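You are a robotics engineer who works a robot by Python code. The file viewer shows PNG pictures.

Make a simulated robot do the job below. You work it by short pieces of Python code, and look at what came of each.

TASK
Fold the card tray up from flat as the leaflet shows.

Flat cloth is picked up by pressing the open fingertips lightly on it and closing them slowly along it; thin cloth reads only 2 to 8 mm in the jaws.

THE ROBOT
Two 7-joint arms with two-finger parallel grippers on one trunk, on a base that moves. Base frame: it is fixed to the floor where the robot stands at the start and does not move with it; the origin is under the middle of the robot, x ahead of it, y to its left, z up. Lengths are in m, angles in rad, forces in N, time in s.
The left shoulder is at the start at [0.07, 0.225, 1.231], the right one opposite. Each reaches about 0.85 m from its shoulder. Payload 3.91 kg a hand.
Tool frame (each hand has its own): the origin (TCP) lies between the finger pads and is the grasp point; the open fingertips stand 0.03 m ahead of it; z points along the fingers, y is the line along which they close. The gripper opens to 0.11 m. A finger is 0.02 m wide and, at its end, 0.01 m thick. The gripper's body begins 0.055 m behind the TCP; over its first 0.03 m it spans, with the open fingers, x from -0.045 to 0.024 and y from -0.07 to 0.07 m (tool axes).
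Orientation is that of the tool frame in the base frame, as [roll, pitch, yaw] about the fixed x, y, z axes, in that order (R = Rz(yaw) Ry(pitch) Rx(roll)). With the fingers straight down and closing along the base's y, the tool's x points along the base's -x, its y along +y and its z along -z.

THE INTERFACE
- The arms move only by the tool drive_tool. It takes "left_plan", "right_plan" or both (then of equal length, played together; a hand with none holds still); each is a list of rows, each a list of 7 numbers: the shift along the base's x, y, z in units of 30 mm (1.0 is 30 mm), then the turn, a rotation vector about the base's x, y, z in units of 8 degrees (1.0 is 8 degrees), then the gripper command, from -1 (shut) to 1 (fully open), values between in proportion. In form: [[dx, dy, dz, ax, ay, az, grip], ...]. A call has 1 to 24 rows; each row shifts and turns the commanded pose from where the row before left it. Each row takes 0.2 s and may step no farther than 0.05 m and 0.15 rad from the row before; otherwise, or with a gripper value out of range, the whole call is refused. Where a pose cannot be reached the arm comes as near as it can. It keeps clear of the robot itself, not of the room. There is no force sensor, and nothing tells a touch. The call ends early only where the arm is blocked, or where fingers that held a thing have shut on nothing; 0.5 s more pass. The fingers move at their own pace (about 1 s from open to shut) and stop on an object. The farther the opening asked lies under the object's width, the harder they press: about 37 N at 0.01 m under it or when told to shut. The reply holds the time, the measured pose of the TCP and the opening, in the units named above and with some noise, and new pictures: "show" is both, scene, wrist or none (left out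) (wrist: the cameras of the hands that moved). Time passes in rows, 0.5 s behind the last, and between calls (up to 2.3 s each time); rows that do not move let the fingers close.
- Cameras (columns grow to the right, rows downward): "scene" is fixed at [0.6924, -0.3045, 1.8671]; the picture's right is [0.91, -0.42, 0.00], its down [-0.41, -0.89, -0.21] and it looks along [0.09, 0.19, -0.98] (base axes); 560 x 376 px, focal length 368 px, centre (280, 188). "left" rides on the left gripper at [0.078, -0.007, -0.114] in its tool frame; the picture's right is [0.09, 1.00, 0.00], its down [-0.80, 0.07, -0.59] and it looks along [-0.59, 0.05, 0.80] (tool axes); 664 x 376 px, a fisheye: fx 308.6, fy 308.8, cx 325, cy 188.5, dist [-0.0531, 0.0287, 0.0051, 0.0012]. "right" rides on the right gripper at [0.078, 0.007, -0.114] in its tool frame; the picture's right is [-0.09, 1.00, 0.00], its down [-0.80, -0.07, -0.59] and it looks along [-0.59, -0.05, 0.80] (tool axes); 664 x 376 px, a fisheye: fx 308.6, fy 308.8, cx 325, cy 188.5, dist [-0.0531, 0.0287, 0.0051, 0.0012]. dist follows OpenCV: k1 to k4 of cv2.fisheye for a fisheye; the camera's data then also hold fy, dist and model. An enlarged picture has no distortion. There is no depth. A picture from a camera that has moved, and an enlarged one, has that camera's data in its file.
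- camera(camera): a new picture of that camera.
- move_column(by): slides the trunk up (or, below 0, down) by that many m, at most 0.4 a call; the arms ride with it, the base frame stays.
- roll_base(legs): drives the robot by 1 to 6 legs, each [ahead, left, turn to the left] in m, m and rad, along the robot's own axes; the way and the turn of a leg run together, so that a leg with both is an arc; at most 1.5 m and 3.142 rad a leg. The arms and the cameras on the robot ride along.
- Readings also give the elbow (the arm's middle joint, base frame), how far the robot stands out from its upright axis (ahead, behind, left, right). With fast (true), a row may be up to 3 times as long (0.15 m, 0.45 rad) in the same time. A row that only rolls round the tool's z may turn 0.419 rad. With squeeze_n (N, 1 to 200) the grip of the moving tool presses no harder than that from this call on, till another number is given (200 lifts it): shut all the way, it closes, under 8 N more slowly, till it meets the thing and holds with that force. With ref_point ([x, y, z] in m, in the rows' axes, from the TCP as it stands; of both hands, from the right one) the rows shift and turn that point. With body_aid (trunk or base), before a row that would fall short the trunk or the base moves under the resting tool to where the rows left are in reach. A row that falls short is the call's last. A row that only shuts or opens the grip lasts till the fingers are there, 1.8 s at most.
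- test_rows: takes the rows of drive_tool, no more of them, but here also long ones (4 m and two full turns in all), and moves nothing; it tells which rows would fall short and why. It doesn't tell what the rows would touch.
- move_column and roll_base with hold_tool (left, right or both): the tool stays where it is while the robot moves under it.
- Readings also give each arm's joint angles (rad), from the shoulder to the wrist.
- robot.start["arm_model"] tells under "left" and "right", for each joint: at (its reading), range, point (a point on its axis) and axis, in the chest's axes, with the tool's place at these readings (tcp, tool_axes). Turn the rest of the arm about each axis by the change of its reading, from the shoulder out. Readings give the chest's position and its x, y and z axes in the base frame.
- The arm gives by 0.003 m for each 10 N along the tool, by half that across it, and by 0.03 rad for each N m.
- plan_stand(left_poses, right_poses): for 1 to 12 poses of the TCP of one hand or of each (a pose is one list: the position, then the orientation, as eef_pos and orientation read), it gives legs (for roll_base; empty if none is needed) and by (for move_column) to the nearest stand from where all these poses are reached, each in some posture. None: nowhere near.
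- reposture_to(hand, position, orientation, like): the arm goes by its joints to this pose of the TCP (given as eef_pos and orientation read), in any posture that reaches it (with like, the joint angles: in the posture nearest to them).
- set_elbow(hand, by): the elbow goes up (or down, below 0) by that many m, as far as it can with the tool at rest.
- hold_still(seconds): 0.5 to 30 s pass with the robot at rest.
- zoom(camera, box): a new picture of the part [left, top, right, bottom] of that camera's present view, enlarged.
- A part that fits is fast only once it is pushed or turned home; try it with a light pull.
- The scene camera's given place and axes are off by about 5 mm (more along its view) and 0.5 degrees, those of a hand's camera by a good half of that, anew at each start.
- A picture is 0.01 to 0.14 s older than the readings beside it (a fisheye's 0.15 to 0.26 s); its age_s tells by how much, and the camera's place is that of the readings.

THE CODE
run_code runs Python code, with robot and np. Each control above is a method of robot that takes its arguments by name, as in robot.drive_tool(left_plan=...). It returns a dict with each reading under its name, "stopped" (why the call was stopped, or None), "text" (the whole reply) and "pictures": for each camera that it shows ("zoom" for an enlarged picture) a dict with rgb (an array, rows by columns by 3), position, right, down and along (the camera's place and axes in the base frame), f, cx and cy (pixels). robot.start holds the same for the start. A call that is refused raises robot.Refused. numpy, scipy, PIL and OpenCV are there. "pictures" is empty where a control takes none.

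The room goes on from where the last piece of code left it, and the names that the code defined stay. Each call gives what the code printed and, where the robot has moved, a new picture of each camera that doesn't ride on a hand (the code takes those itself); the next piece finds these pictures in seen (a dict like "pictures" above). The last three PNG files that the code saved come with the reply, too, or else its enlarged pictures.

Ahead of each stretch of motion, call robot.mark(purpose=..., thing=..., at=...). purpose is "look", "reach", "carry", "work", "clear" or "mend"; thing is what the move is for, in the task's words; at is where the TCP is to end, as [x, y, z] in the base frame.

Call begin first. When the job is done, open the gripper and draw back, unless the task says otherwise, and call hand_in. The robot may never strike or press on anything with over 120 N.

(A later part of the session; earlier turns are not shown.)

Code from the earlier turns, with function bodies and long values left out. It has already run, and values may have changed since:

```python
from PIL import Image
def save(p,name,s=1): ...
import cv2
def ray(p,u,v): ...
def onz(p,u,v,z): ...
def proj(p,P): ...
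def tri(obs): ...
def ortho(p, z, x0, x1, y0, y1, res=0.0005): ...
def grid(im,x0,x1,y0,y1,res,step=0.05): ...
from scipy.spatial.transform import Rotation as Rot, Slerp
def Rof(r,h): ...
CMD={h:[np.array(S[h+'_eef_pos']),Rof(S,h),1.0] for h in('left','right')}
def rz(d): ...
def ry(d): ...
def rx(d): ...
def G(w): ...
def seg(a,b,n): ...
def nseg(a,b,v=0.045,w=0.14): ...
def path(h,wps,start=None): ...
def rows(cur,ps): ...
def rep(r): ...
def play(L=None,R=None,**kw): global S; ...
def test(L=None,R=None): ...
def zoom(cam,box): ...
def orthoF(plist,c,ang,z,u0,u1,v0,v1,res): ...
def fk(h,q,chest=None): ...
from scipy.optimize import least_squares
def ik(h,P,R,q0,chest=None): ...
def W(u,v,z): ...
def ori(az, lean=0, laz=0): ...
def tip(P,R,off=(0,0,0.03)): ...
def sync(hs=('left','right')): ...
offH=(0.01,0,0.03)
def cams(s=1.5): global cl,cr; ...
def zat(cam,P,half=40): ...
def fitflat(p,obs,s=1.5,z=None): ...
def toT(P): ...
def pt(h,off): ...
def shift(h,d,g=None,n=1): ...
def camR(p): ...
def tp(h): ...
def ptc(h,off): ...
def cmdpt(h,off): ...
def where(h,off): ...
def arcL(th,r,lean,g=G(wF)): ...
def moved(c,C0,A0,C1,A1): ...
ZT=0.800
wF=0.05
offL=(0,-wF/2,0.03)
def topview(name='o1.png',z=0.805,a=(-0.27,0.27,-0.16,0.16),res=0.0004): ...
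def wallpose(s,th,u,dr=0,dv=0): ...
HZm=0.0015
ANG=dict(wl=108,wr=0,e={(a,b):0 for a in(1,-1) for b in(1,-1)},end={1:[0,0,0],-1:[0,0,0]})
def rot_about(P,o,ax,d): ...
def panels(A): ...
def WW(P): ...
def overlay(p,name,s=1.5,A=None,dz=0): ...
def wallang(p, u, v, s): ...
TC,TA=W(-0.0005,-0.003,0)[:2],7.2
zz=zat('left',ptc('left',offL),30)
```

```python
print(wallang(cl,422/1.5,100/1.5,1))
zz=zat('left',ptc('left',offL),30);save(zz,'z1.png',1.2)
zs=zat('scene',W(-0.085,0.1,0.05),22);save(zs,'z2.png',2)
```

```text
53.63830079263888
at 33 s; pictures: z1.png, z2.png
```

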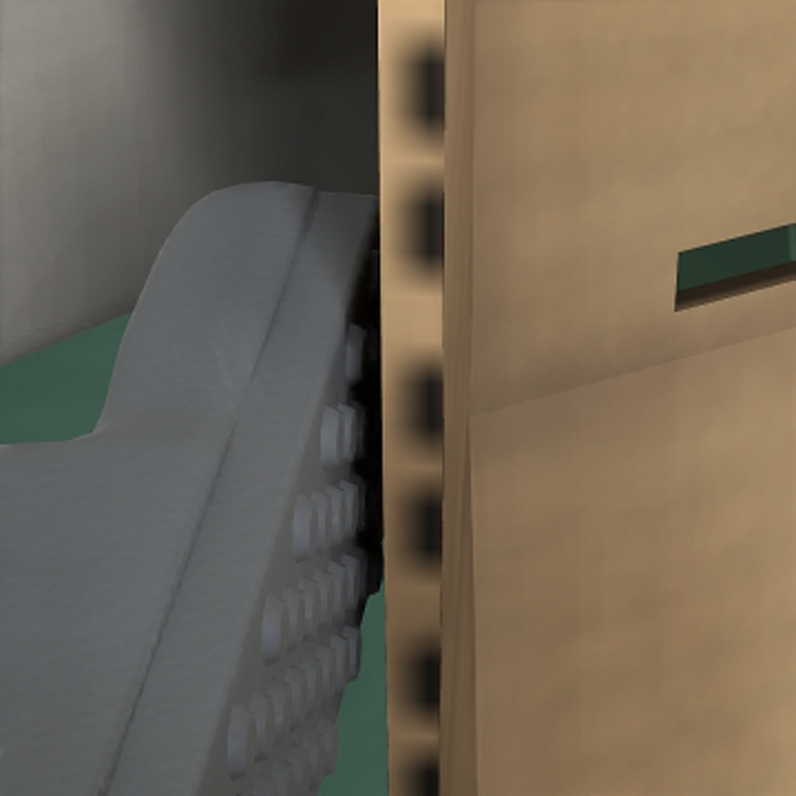

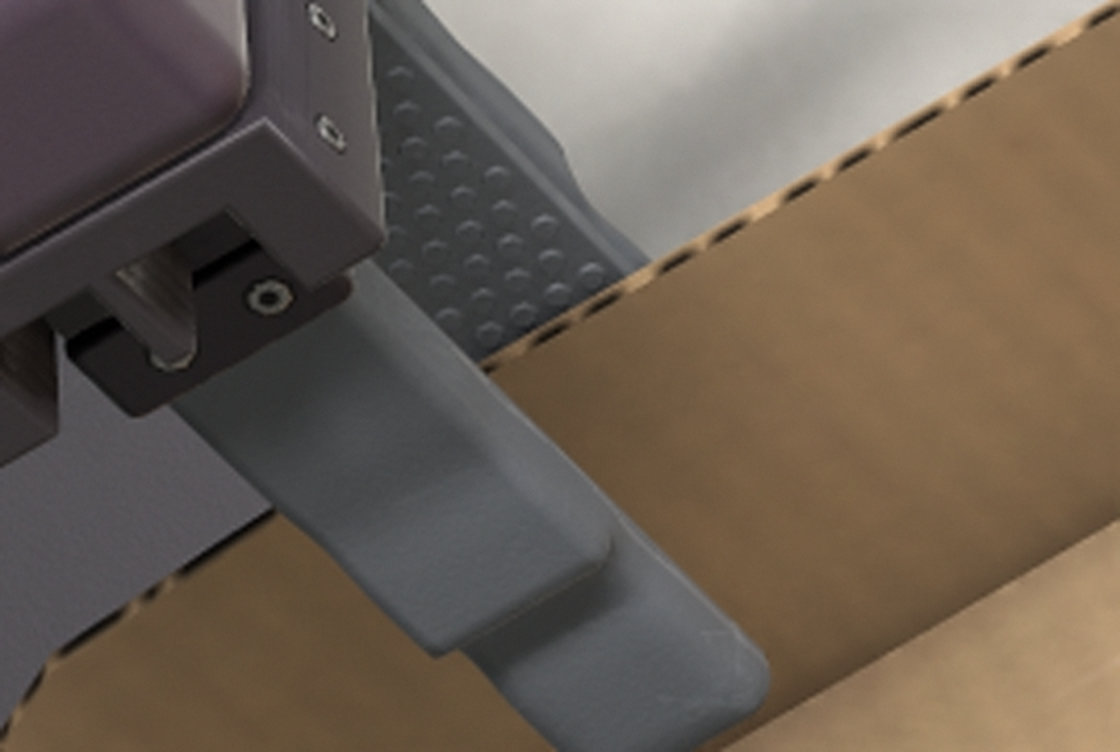

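```python
SEC=[(0,0.0305),(0.006,0.0308),(0.010,0.028)]
def wallpose2(s,th,u,r=0.042,lean=None,dv=0.0):
    lean=float(np.interp(th,[50,110,180],[40,25,22])) if lean is None else lean
    R=ori(0,lean,90*s);t=np.radians(th)
    er=np.array([0,s*np.cos(t),np.sin(t)]);et=np.array([0,-s*np.sin(t),np.cos(t)])
    off=np.array((0,-s*wF/2,0.03))
    d=max((rz(-TA)*R).apply(np.array([0,-s*(wF/2+a),b])-off)@et for a,b in SEC)
    P=np.array([u,s*(0.068+dv),HZm])+r*er-(0.0012+d)*et
    return [tip(WW(P),R,off),R,G(wF)]
pL=[wallpose2(1,a,-0.094) for a in(62,78,94,110,124,136,145,145)]
pB=[wallpose2(1,a,-0.094) for a in(130,112,94,80,70)]
t=test(L=pL+pB)
play(L=pL);where('left',offL);cams();overlay(cl,'z1.png',A=dict(ANG,wl=145))
play(L=pB);where('left',offL);cams();overlay(cl,'l.png',A=dict(ANG,wl=70))
import os;os.utime('z1.png')
```

```text
every row is in reach
t 34.6 stopped None
left [0.3188, -0.0559, 0.8672] err mm [-1.6  3.1  2.7] rot deg [ 0.8  0.2 -0.3] w 0.0503 q [1.515, 0.016, -1.915, 1.785, -0.855, -0.237, 0.236] el [0.3644, 0.3119, 1.2074]
right [0.4332, -0.1062, 0.8339] err mm [ 3.9 -2.3  5.8] rot deg [-0.3 -0.2  0.4] w 0.0893 q [1.499, 0.953, -1.96, 1.738, -0.962, 0.185, 0.52] el [0.2516, -0.36, 1.2103]
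left is [-94.5  38.   28.3] cmd [-94.   34.6  27. ]
t 36.3 stopped None
left [0.3114, -0.0013, 0.8829] err mm [-1.9  1.4  3.5] rot deg [ 0.1  0.1 -0.1] w 0.0498 q [1.484, 0.367, -1.981, 2.063, -0.578, -0.349, 0.016] el [0.351, 0.4143, 1.1991]
right [0.4332, -0.1063, 0.8339] err mm [ 3.9 -2.4  5.8] rot deg [-0.1 -0.   0.5] w 0.0893 q [1.497, 0.953, -1.96, 1.738, -0.958, 0.185, 0.52] el [0.253, -0.3592, 1.2089]
left is [-93.6  84.5  42. ] cmd [-94.   83.6  40.5]
at 36 s; pictures: scene, r.png, l.png, z1.png
```

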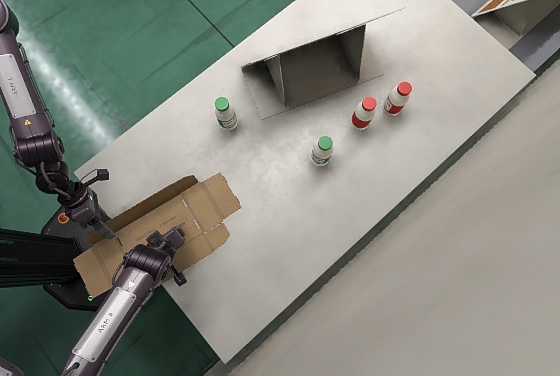

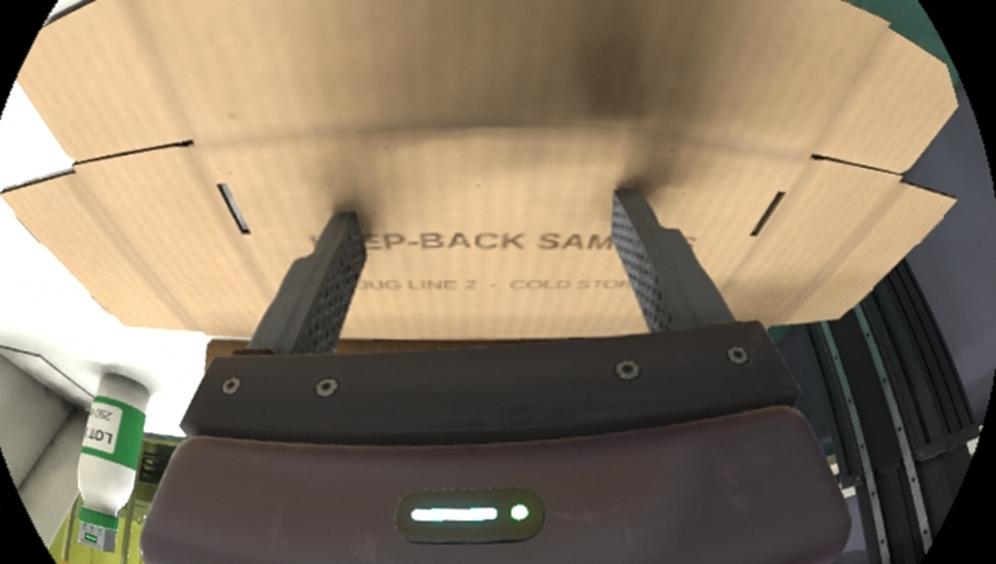

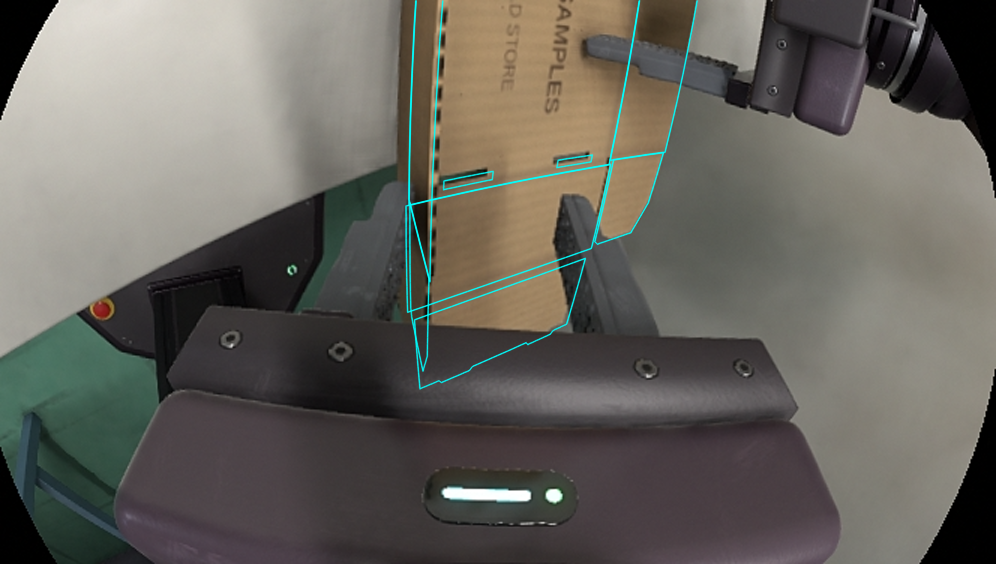

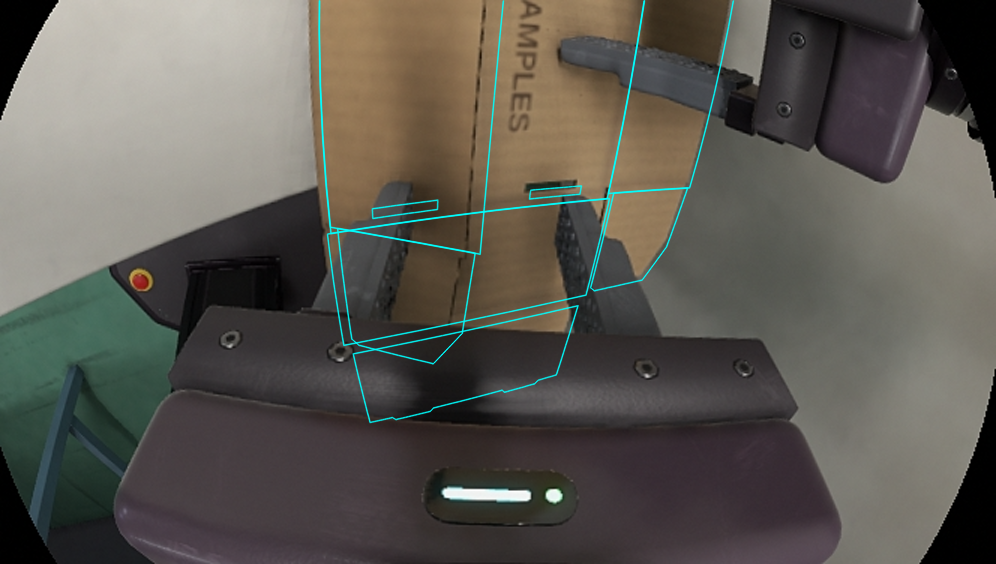

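```python
print(wallang(cl,439/1.5,100/1.5,1))
zz=zat('left',ptc('left',offL),30);save(zz,'z1.png',1.2)
zs=zat('scene',W(-0.085,0.1,0.05),22);save(zs,'z2.png',2)
```

```text
70.91814384166038
at 36 s; pictures: z1.png, z2.png
```

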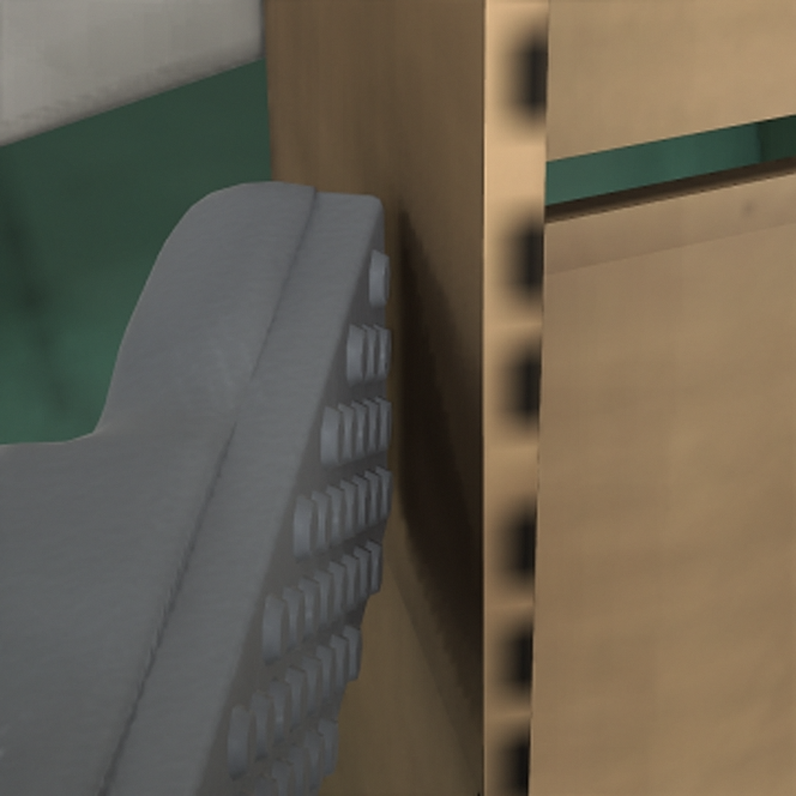

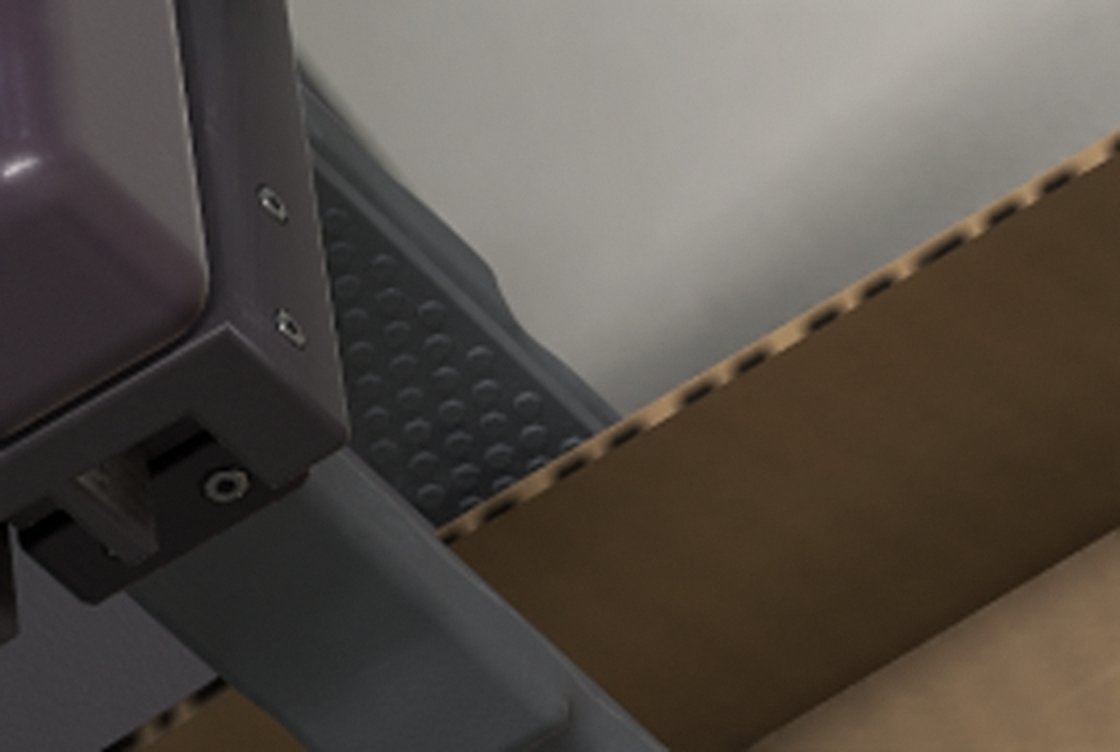

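```python
pL=[wallpose2(1,a,-0.094,r=0.043,dv=0.001) for a in(88,108,128,146,160,170,175,175,175,175,175,175,175)]
pB=[wallpose2(1,a,-0.094,r=0.043,dv=0.001) for a in(160,140,120,100,80,64,52)]
t=test(L=pL+pB)
play(L=pL);where('left',offL);cams();overlay(cl,'z1.png',A=dict(ANG,wl=175))
play(L=pB);where('left',offL);cams();overlay(cl,'l.png',A=dict(ANG,wl=52))
os.utime('z1.png')
```

```text
every row is in reach
t 39.0 stopped None
left [0.3216, -0.0671, 0.8542] err mm [0.1 0.7 8. ] rot deg [0.6 0.1 0. ] w 0.0498 q [1.489, -0.038, -1.932, 1.709, -0.855, -0.229, 0.229] el [0.3625, 0.2949, 1.198]
right [0.433, -0.1063, 0.8339] err mm [ 3.7 -2.4  5.8] rot deg [-0.1 -0.2  0.3] w 0.0893 q [1.497, 0.951, -1.96, 1.735, -0.96, 0.185, 0.522] el [0.2526, -0.3618, 1.2055]
left is [-95.5  28.5  16.5] cmd [-94.   26.5   9. ]
t 40.9 stopped None
left [0.3109, 0.013, 0.8753] err mm [-0.4 -0.   1.6] rot deg [-0.2  0.  -0.2] w 0.0496 q [1.452, 0.471, -2.049, 2.105, -0.414, -0.356, -0.133] el [0.3356, 0.4445, 1.1922]
right [0.433, -0.1063, 0.8339] err mm [ 3.7 -2.4  5.8] rot deg [-0.1 -0.   0.4] w 0.0893 q [1.497, 0.955, -1.96, 1.74, -0.96, 0.183, 0.524] el [0.2493, -0.3583, 1.2075]
left is [-96.3  97.1  34.8] cmd [-94.   96.4  34.6]
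at 41 s; pictures: scene, r.png, l.png, z1.png
```

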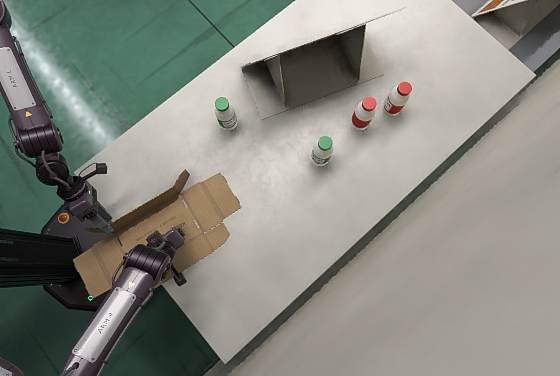

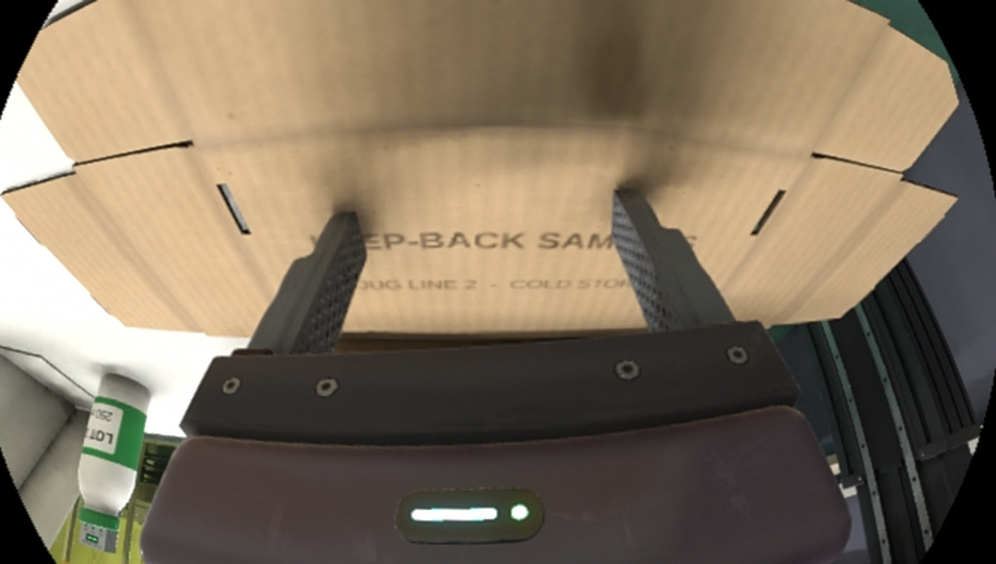

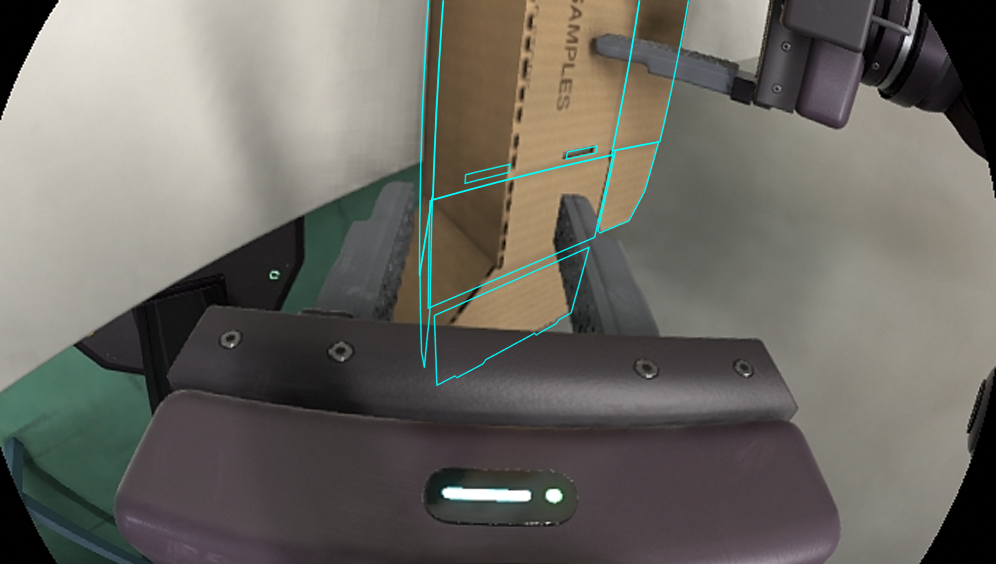

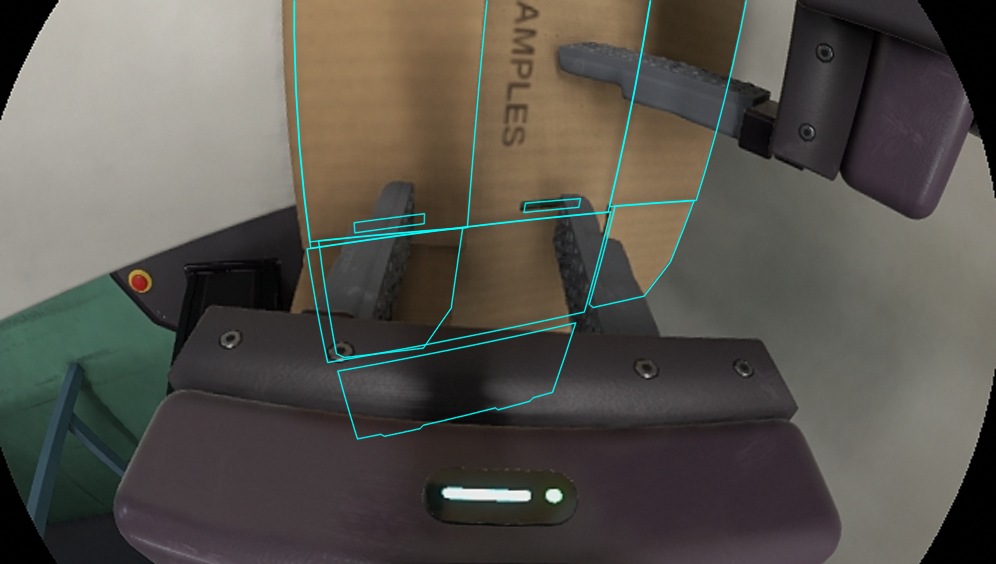

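```python
print(wallang(cl,521/1.5,80/1.5,1))
topview()
zs=zat('scene',W(0.12,0.08,0.03),30);save(zs,'z2.png',2)
zz=zat('left',W(-0.12,0.075,0.03),70);save(zz,'z1.png',1.2)
```

```text
77.7288720685609
at 41 s; pictures: o1.png, z2.png, z1.png
```

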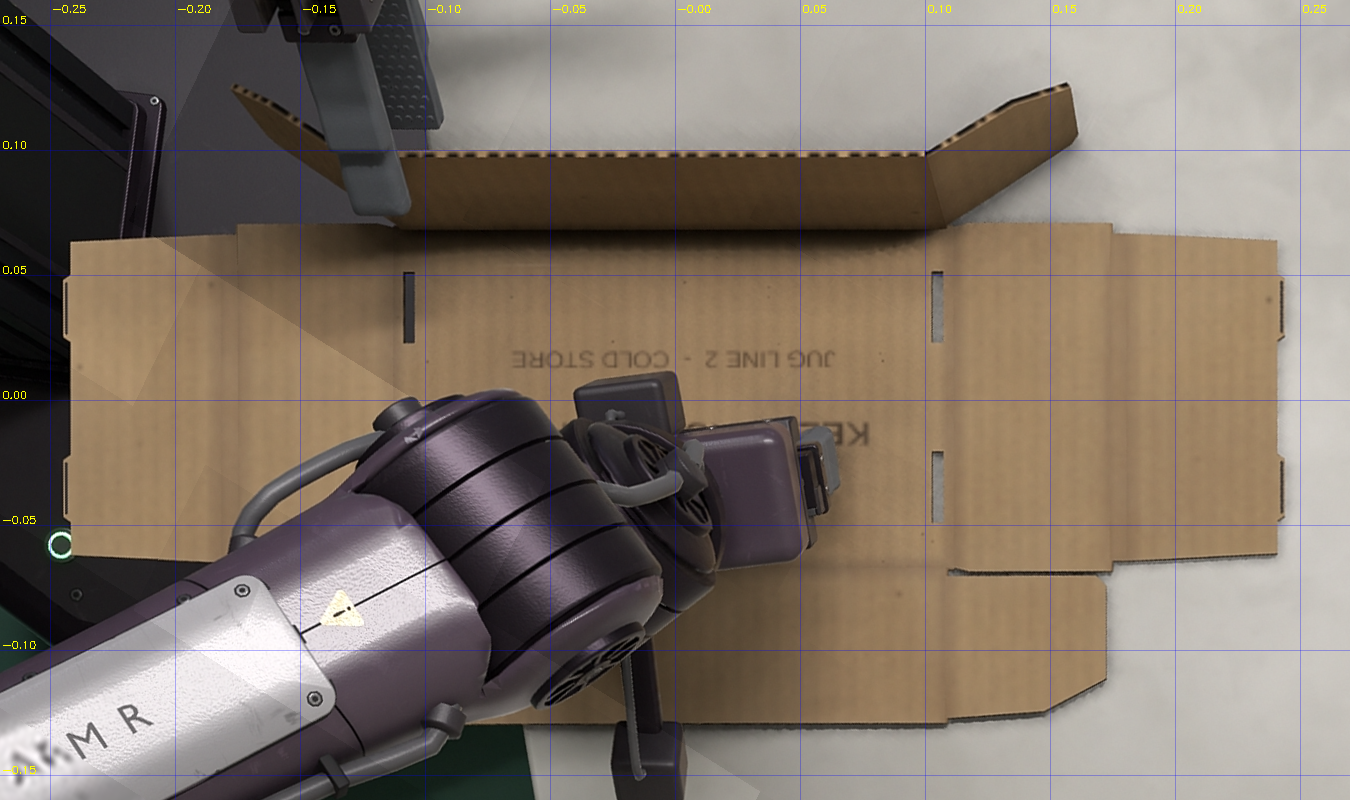

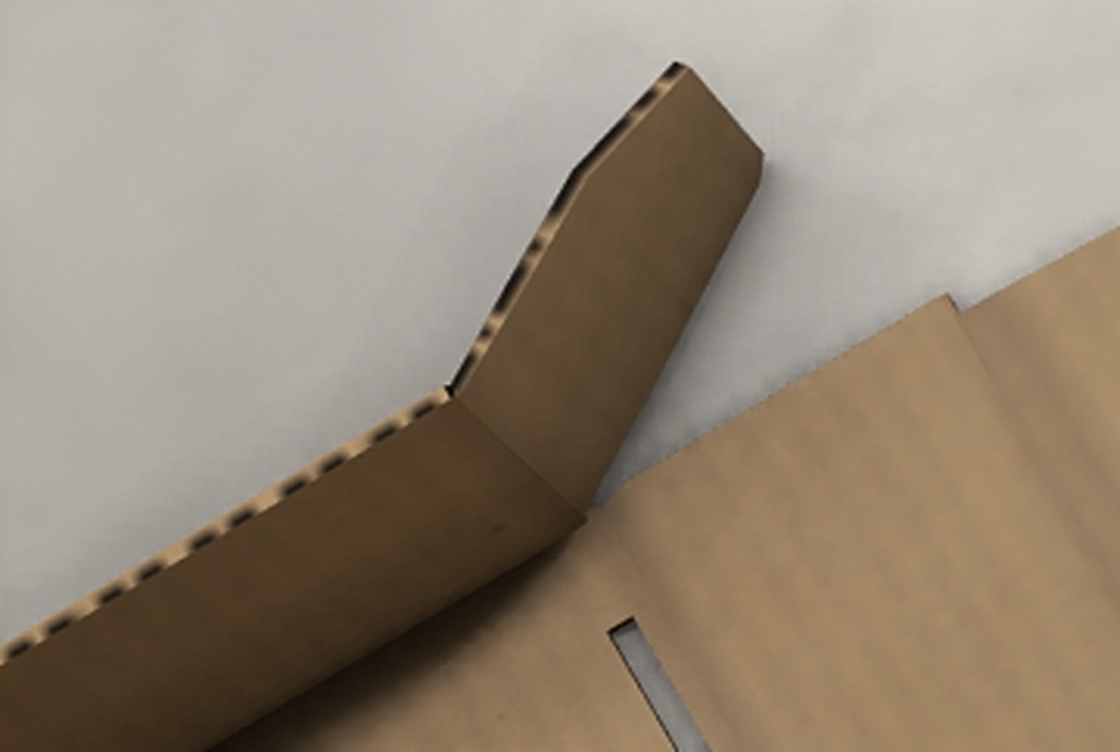

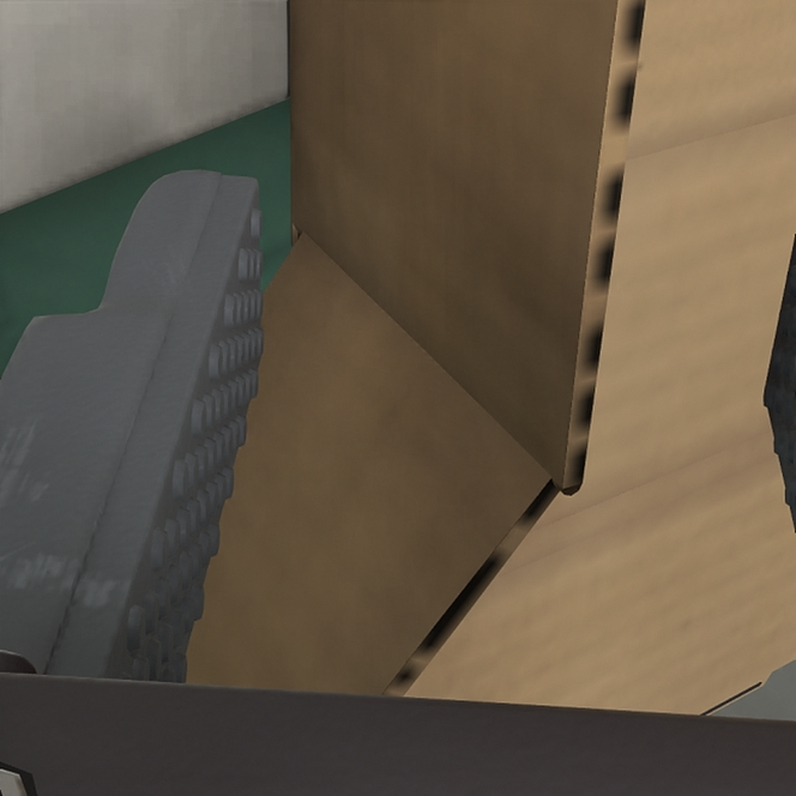

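```python
TC,TA=W(-0.001,0.0003,0)[:2],7.35
ANG['wl']=78;ANG['e'][1,1]=-32;ANG['e'][-1,1]=-32
RhL=ori(90,20,90)
holdL=[tip(W(0.012,0.044,-0.003),RhL,offH),RhL,G(0.08)]
l1=[CMD['left'][0]+[0.005,0.003,0.045],CMD['left'][1],CMD['left'][2]]
l2=[holdL[0]-RhL.apply([0,0,0.085]),RhL,holdL[2]]
l3=[holdL[0]-RhL.apply([0,0,0.014]),RhL,holdL[2]]
pL=seg(CMD['left'],l1,2)+seg(l1,l2,12)+seg(l2,l3,3)+seg(l3,holdL,3)
pre=wallpose(-1,0,-0.088,dv=0.024)
r1=[CMD['right'][0]+[0,0,0.03],CMD['right'][1],CMD['right'][2]]
r2=[pre[0]+[0,0,0.045],pre[1],pre[2]]
pR=seg(CMD['right'],r1,2)+seg(r1,r2,13)+seg(r2,pre,3)
t=test(L=pL,R=pR+[wallpose(-1,a,-0.088) for a in(0,25,50)]+[wallpose2(-1,a,-0.088) for a in(80,110,145)])
if 'every row' in t['text']:
    robot.mark(purpose='reach',thing='right long wall of the card tray',at=pre[0].tolist())
    play(L=pL,R=pR)
    offR=(0,wF/2,0.03)
    where('left',offH);where('right',offR)
    cams();overlay(cl,'l.png');overlay(cr,'r.png');topview()
```

```text
every row is in reach
t 45.4 stopped None
left [0.4229, -0.0228, 0.8339] err mm [1.2 1.6 5.3] rot deg [-0.3 -0.  -0.4] w 0.0795 q [1.335, 0.119, -1.777, 1.475, -0.956, -0.166, 1.407] el [0.3549, 0.3434, 1.1584]
right [0.3471, -0.2223, 0.821] err mm [ 0.9 -1.2 -1.2] rot deg [ 0.3 -0.1  0.3] w 0.0499 q [1.478, 1.393, -2.128, 1.717, -0.799, 0.585, -1.377] el [0.1324, -0.419, 1.2144]
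left is [12.1 45.1  1.5] cmd [12. 44. -3.]
right is [ -87.2 -140.4  -18.3] cmd [ -88.  -140.4  -16.9]
at 45 s; pictures: scene, l.png, r.png, o1.png
```

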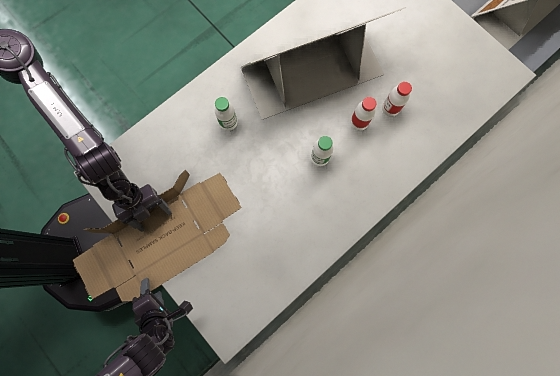

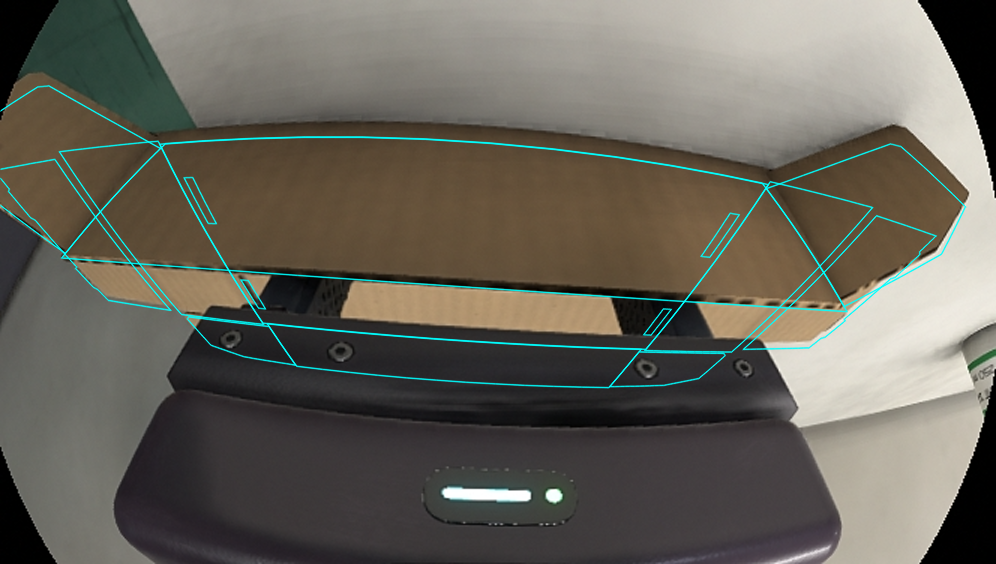

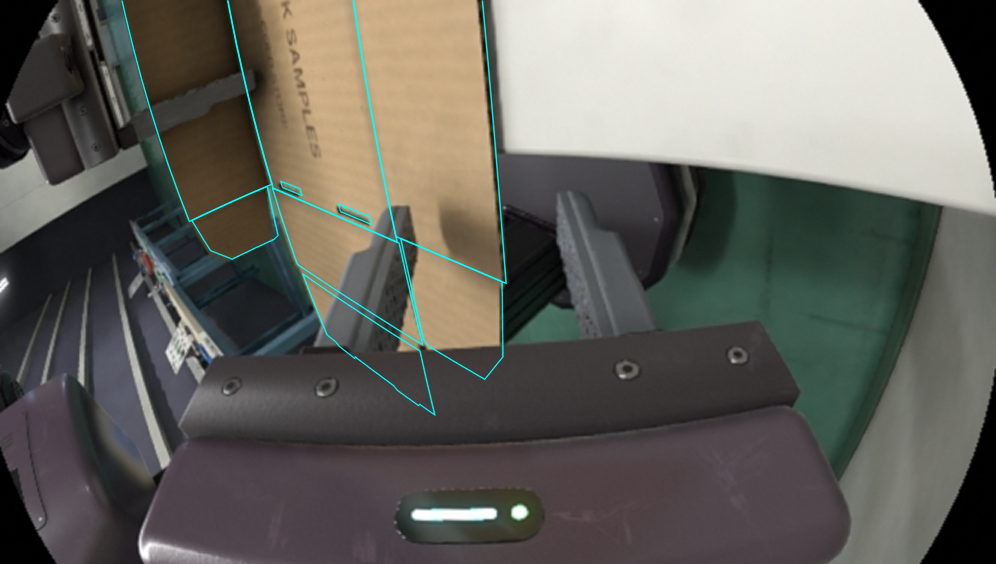

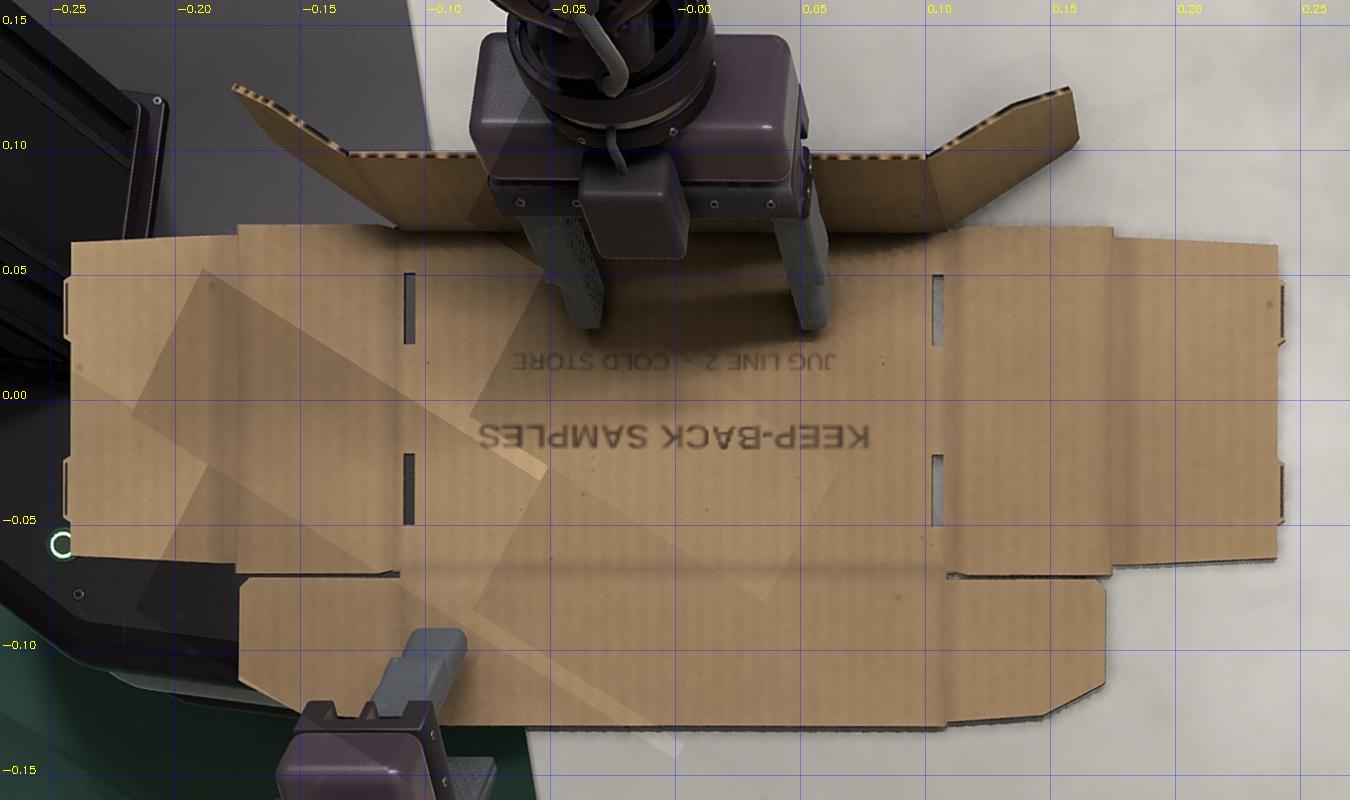

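```python
UR=-0.089
pR=seg(CMD['right'],wallpose(-1,0,UR,dv=0.001),2)+[wallpose(-1,a,UR,dv=0.001) for a in(12,25,38,50)]+[wallpose2(-1,a,UR) for a in(64,80,96,112,126,138,145)]
robot.mark(purpose='work',thing='right long wall of the card tray',at=pR[-1][0].tolist())
play(R=pR);where('right',offR)
ANG['wr']=143
cams();overlay(cr,'r.png');topview()
zs=zat('scene',W(0.13,-0.04,0.02),30);overlay(zs,'z2.png',2,dz=0.0025)
```

```text
t 48.4 stopped None
left [0.4234, -0.0226, 0.8347] err mm [1.7 1.8 6.1] rot deg [ 0.2 -0.1 -0.1] w 0.0794 q [1.333, 0.112, -1.778, 1.463, -0.962, -0.168, 1.408] el [0.3534, 0.3392, 1.159]
right [0.3307, -0.1082, 0.8683] err mm [ 0.4 -2.9  3.8] rot deg [-0.1 -0.1  0.2] w 0.0499 q [1.574, 1.286, -2.037, 2.166, -0.916, 0.063, -0.899] el [0.1666, -0.4084, 1.2237]
right is [-88.2 -36.7  30.9] cmd [-89.  -34.6  27. ]
at 48 s; pictures: scene, r.png, o1.png, z2.png
```

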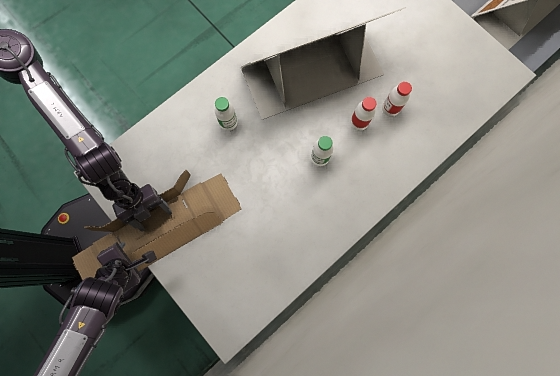

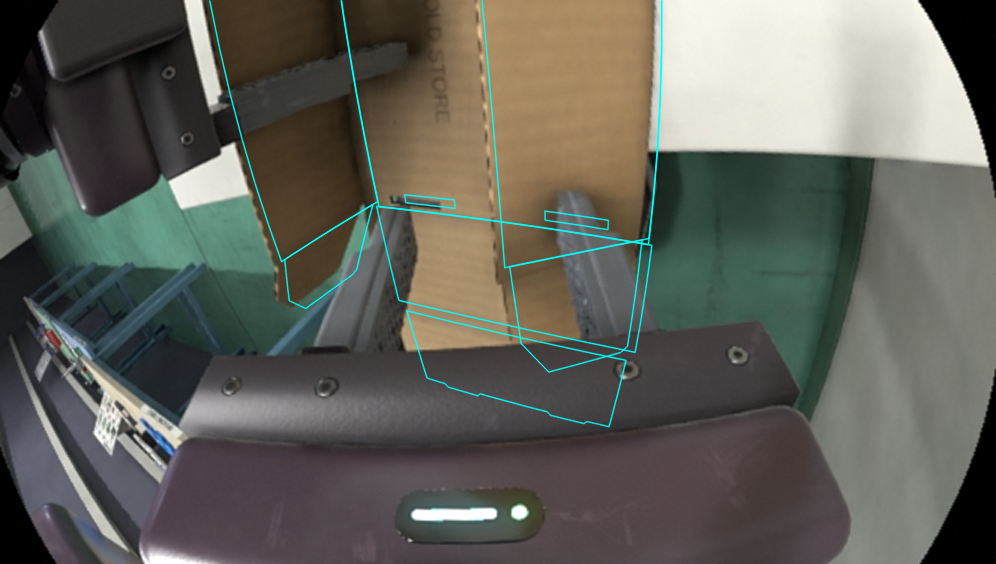

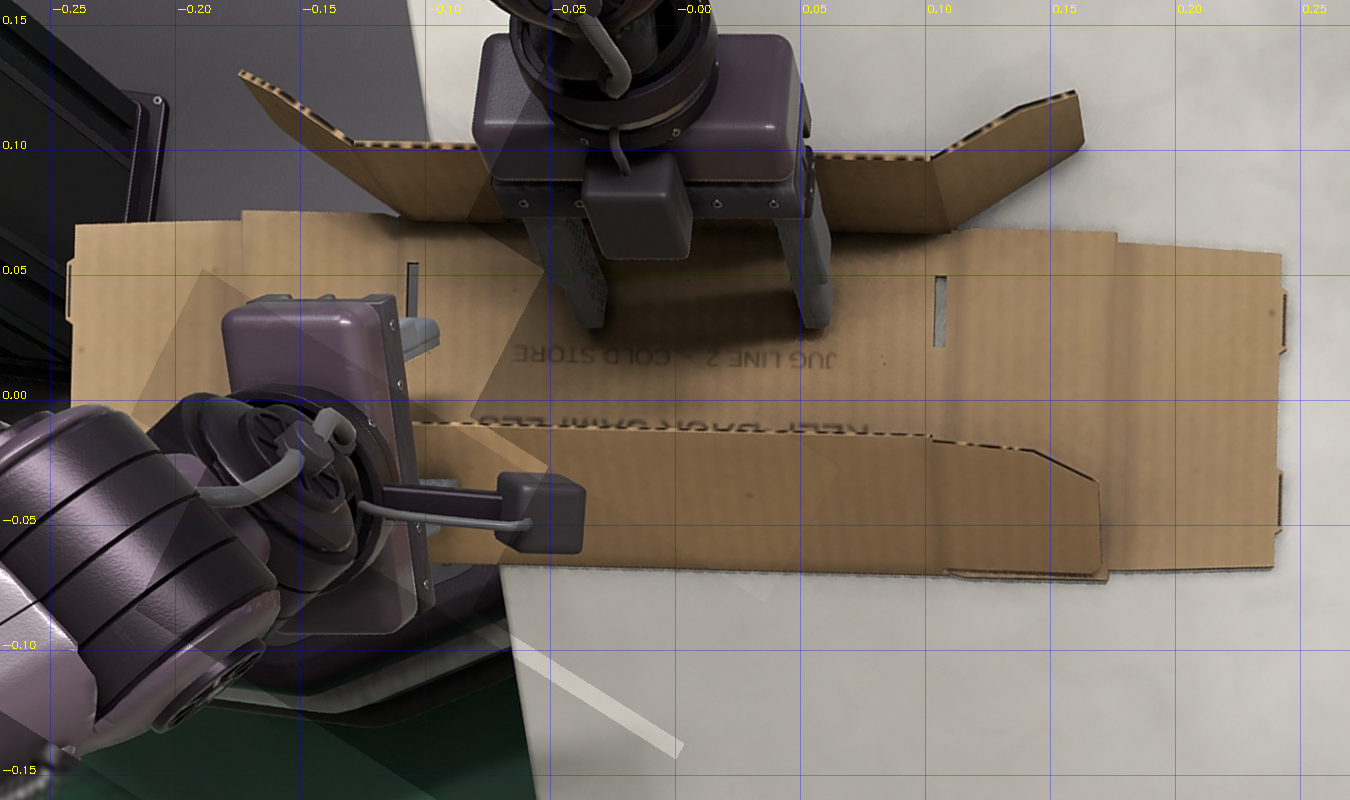

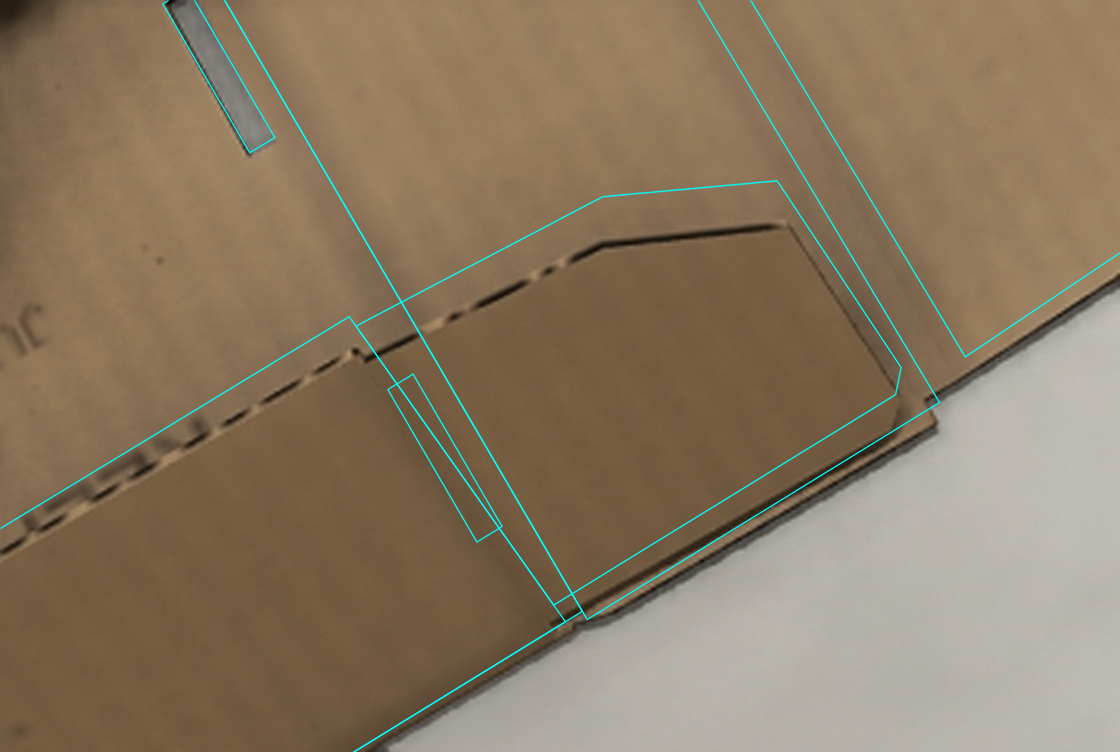

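```python
TC,TA=W(0.0,0.0018,0)[:2],5.95
import copy
def fitm(obs,free,apply=False):
    # obs: (pic, scale, dz, panel key, vertex index, px, py); free: names
    def setv(x):
        A=copy.deepcopy(ANG);C=TC.copy();a=TA
        for k,v in zip(free,x):
            if k=='x':C[0]+=v/1000
            elif k=='y':C[1]+=v/1000
            elif k=='a':a+=v
            elif k in('wl','wr'):A[k]+=v
            elif k[0]=='e':A['e'][k[1],k[2]]+=v
            else:A['end'][k[1]][k[2]]+=v
        return A,C,a
    def f(x):
        A,C,a=setv(x);P=panels(A);r=[]
        for p,s,dz,k,i,u,v in obs:
            X=np.r_[C,ZT+dz]+rz(a).apply(P[k][i] if i is not None else P[k].mean(0));o,d=ray(p,u/s,v/s)
            r+=list(np.cross(X-o,d)*1000)
        return np.r_[r,1e-3*np.array(x)]
    r=least_squares(f,np.zeros(len(free)));A,C,a=setv(r.x)
    print('res mm',np.linalg.norm(r.fun[:3*len(obs)].reshape(-1,3),axis=1).round(1),'C',C,'a',round(a,2),{k:round(float(v),1) for k,v in zip(free,r.x)},A)
    return A,C,a
_=fitm([(zs,2,0.0035,'wr',2,352,350),(zs,2,0.0035,('ear',1,-1),3,787,226),(zs,2,0.0035,('ear',1,-1),4,603,245)],['wr',('e',1,-1)])
play(R=[wallpose2(-1,a,UR) for a in(147,152)]);where('right',offR)
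ANG['wr']=146
cams();overlay(cr,'r.png')
zs=zat('scene',W(0.13,-0.04,0.02),30);overlay(zs,'z2.png',2,dz=0.0035)
```

```text
res mm [0.4 0.5 1.9] C [ 0.4153 -0.0687] a 5.95 {'wr': -8.1, ('e', 1, -1): -3.3} {'wl': 78, 'wr': np.float64(134.88796659877315), 'e': {(1, 1): -32, (1, -1): np.float64(-3.3440791245011448), (-1, 1): -32, (-1, -1): 0}, 'end': {1: [0, 0, 0], -1: [0, 0, 0]}}
t 49.1 stopped None
left [0.4234, -0.0227, 0.8346] err mm [1.7 1.7 6. ] rot deg [ 0.3  0.  -0.2] w 0.0794 q [1.335, 0.112, -1.778, 1.463, -0.963, -0.166, 1.408] el [0.3534, 0.3392, 1.159]
right [0.3295, -0.1039, 0.8644] err mm [ 0.6 -5.6  4.3] rot deg [-0.6 -0.6  0.1] w 0.0509 q [1.56, 1.276, -2.035, 2.182, -0.902, 0.017, -0.859] el [0.1678, -0.4081, 1.2233]
right is [-88.  -36.9  26.6] cmd [-89.  -31.7  22.7]
at 50 s; pictures: scene, l.png, r.png, z2.png
```

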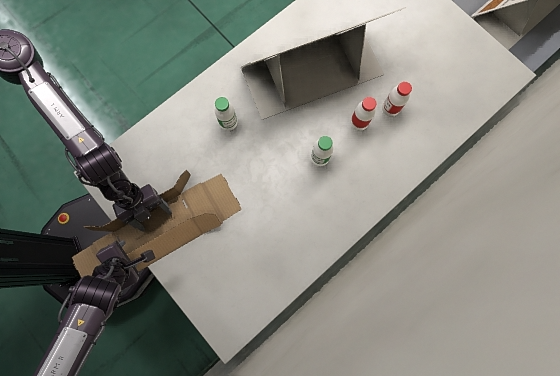

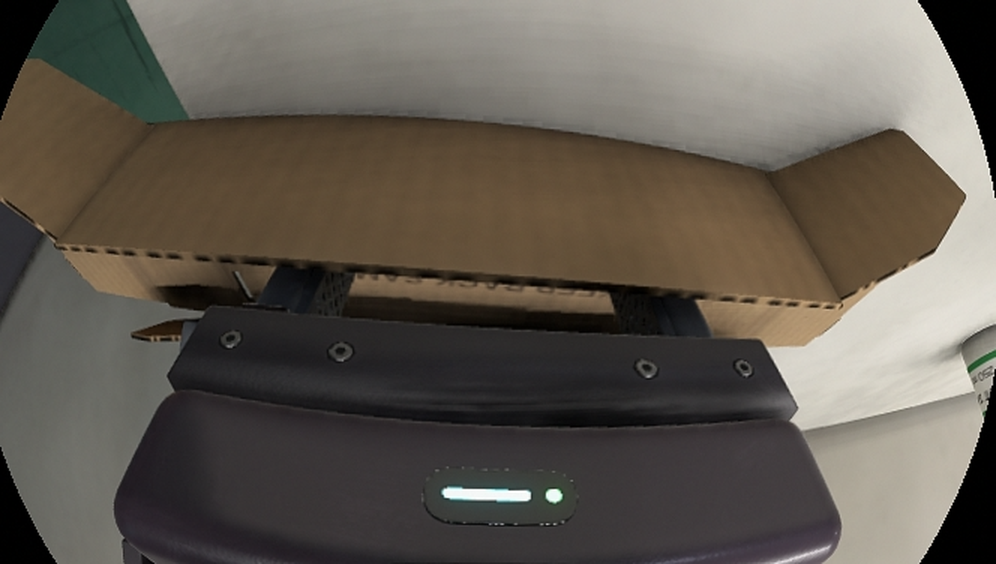

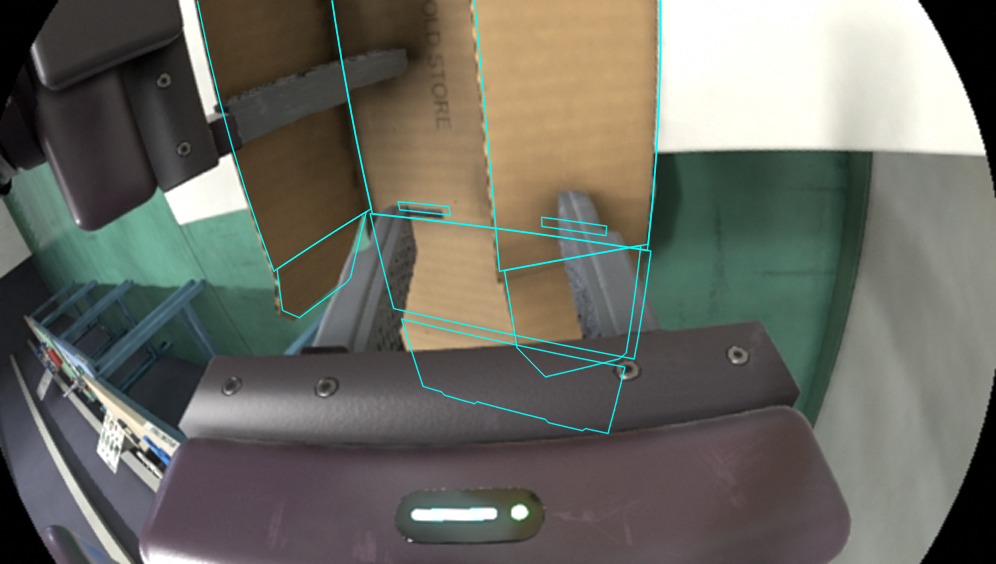

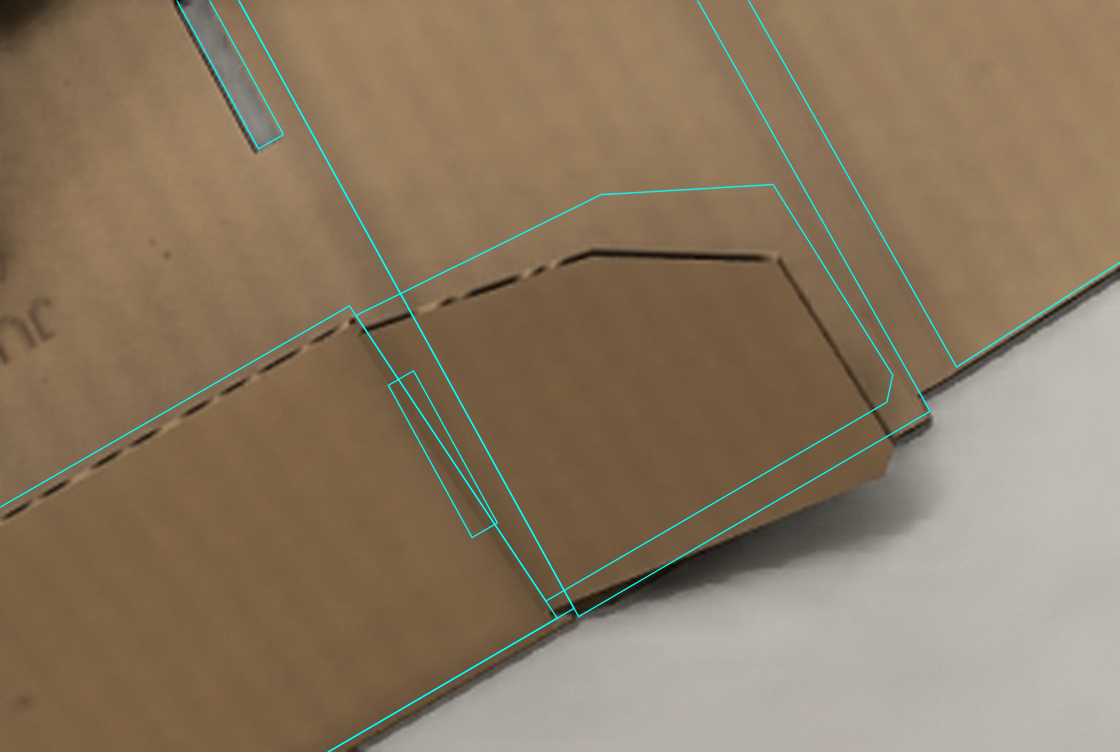

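```python
pR=[wallpose2(-1,a,UR) for a in(152,152,138,120,102,84,68,56)]+[wallpose2(-1,47,UR,r=0.046,lean=40)]
robot.mark(purpose='work',thing='right long wall of the card tray',at=pR[-1][0].tolist())
play(R=pR);where('right',offR)
ANG['wr']=62
cams();overlay(cr,'r.png');topview()
zs=zat('scene',W(0.0,0,0.02),95);overlay(zs,'z2.png',2,dz=0.0035)
```

```text
t 52.2 stopped None
left [0.4236, -0.0225, 0.834] err mm [1.9 1.9 5.4] rot deg [ 0.1 -0.1 -0.1] w 0.0794 q [1.335, 0.112, -1.778, 1.464, -0.96, -0.168, 1.408] el [0.3534, 0.3392, 1.159]
right [0.3348, -0.178, 0.8731] err mm [-2.4 -0.3 -0.3] rot deg [ 0.1 -0.2  0.4] w 0.0498 q [1.531, 1.497, -2.03, 1.95, -0.881, 0.485, -1.237] el [0.1042, -0.4232, 1.2212]
right is [ -89.2 -101.9   33.7] cmd [ -89.  -100.2   34.3]
at 52 s; pictures: scene, r.png, o1.png, z2.png
```

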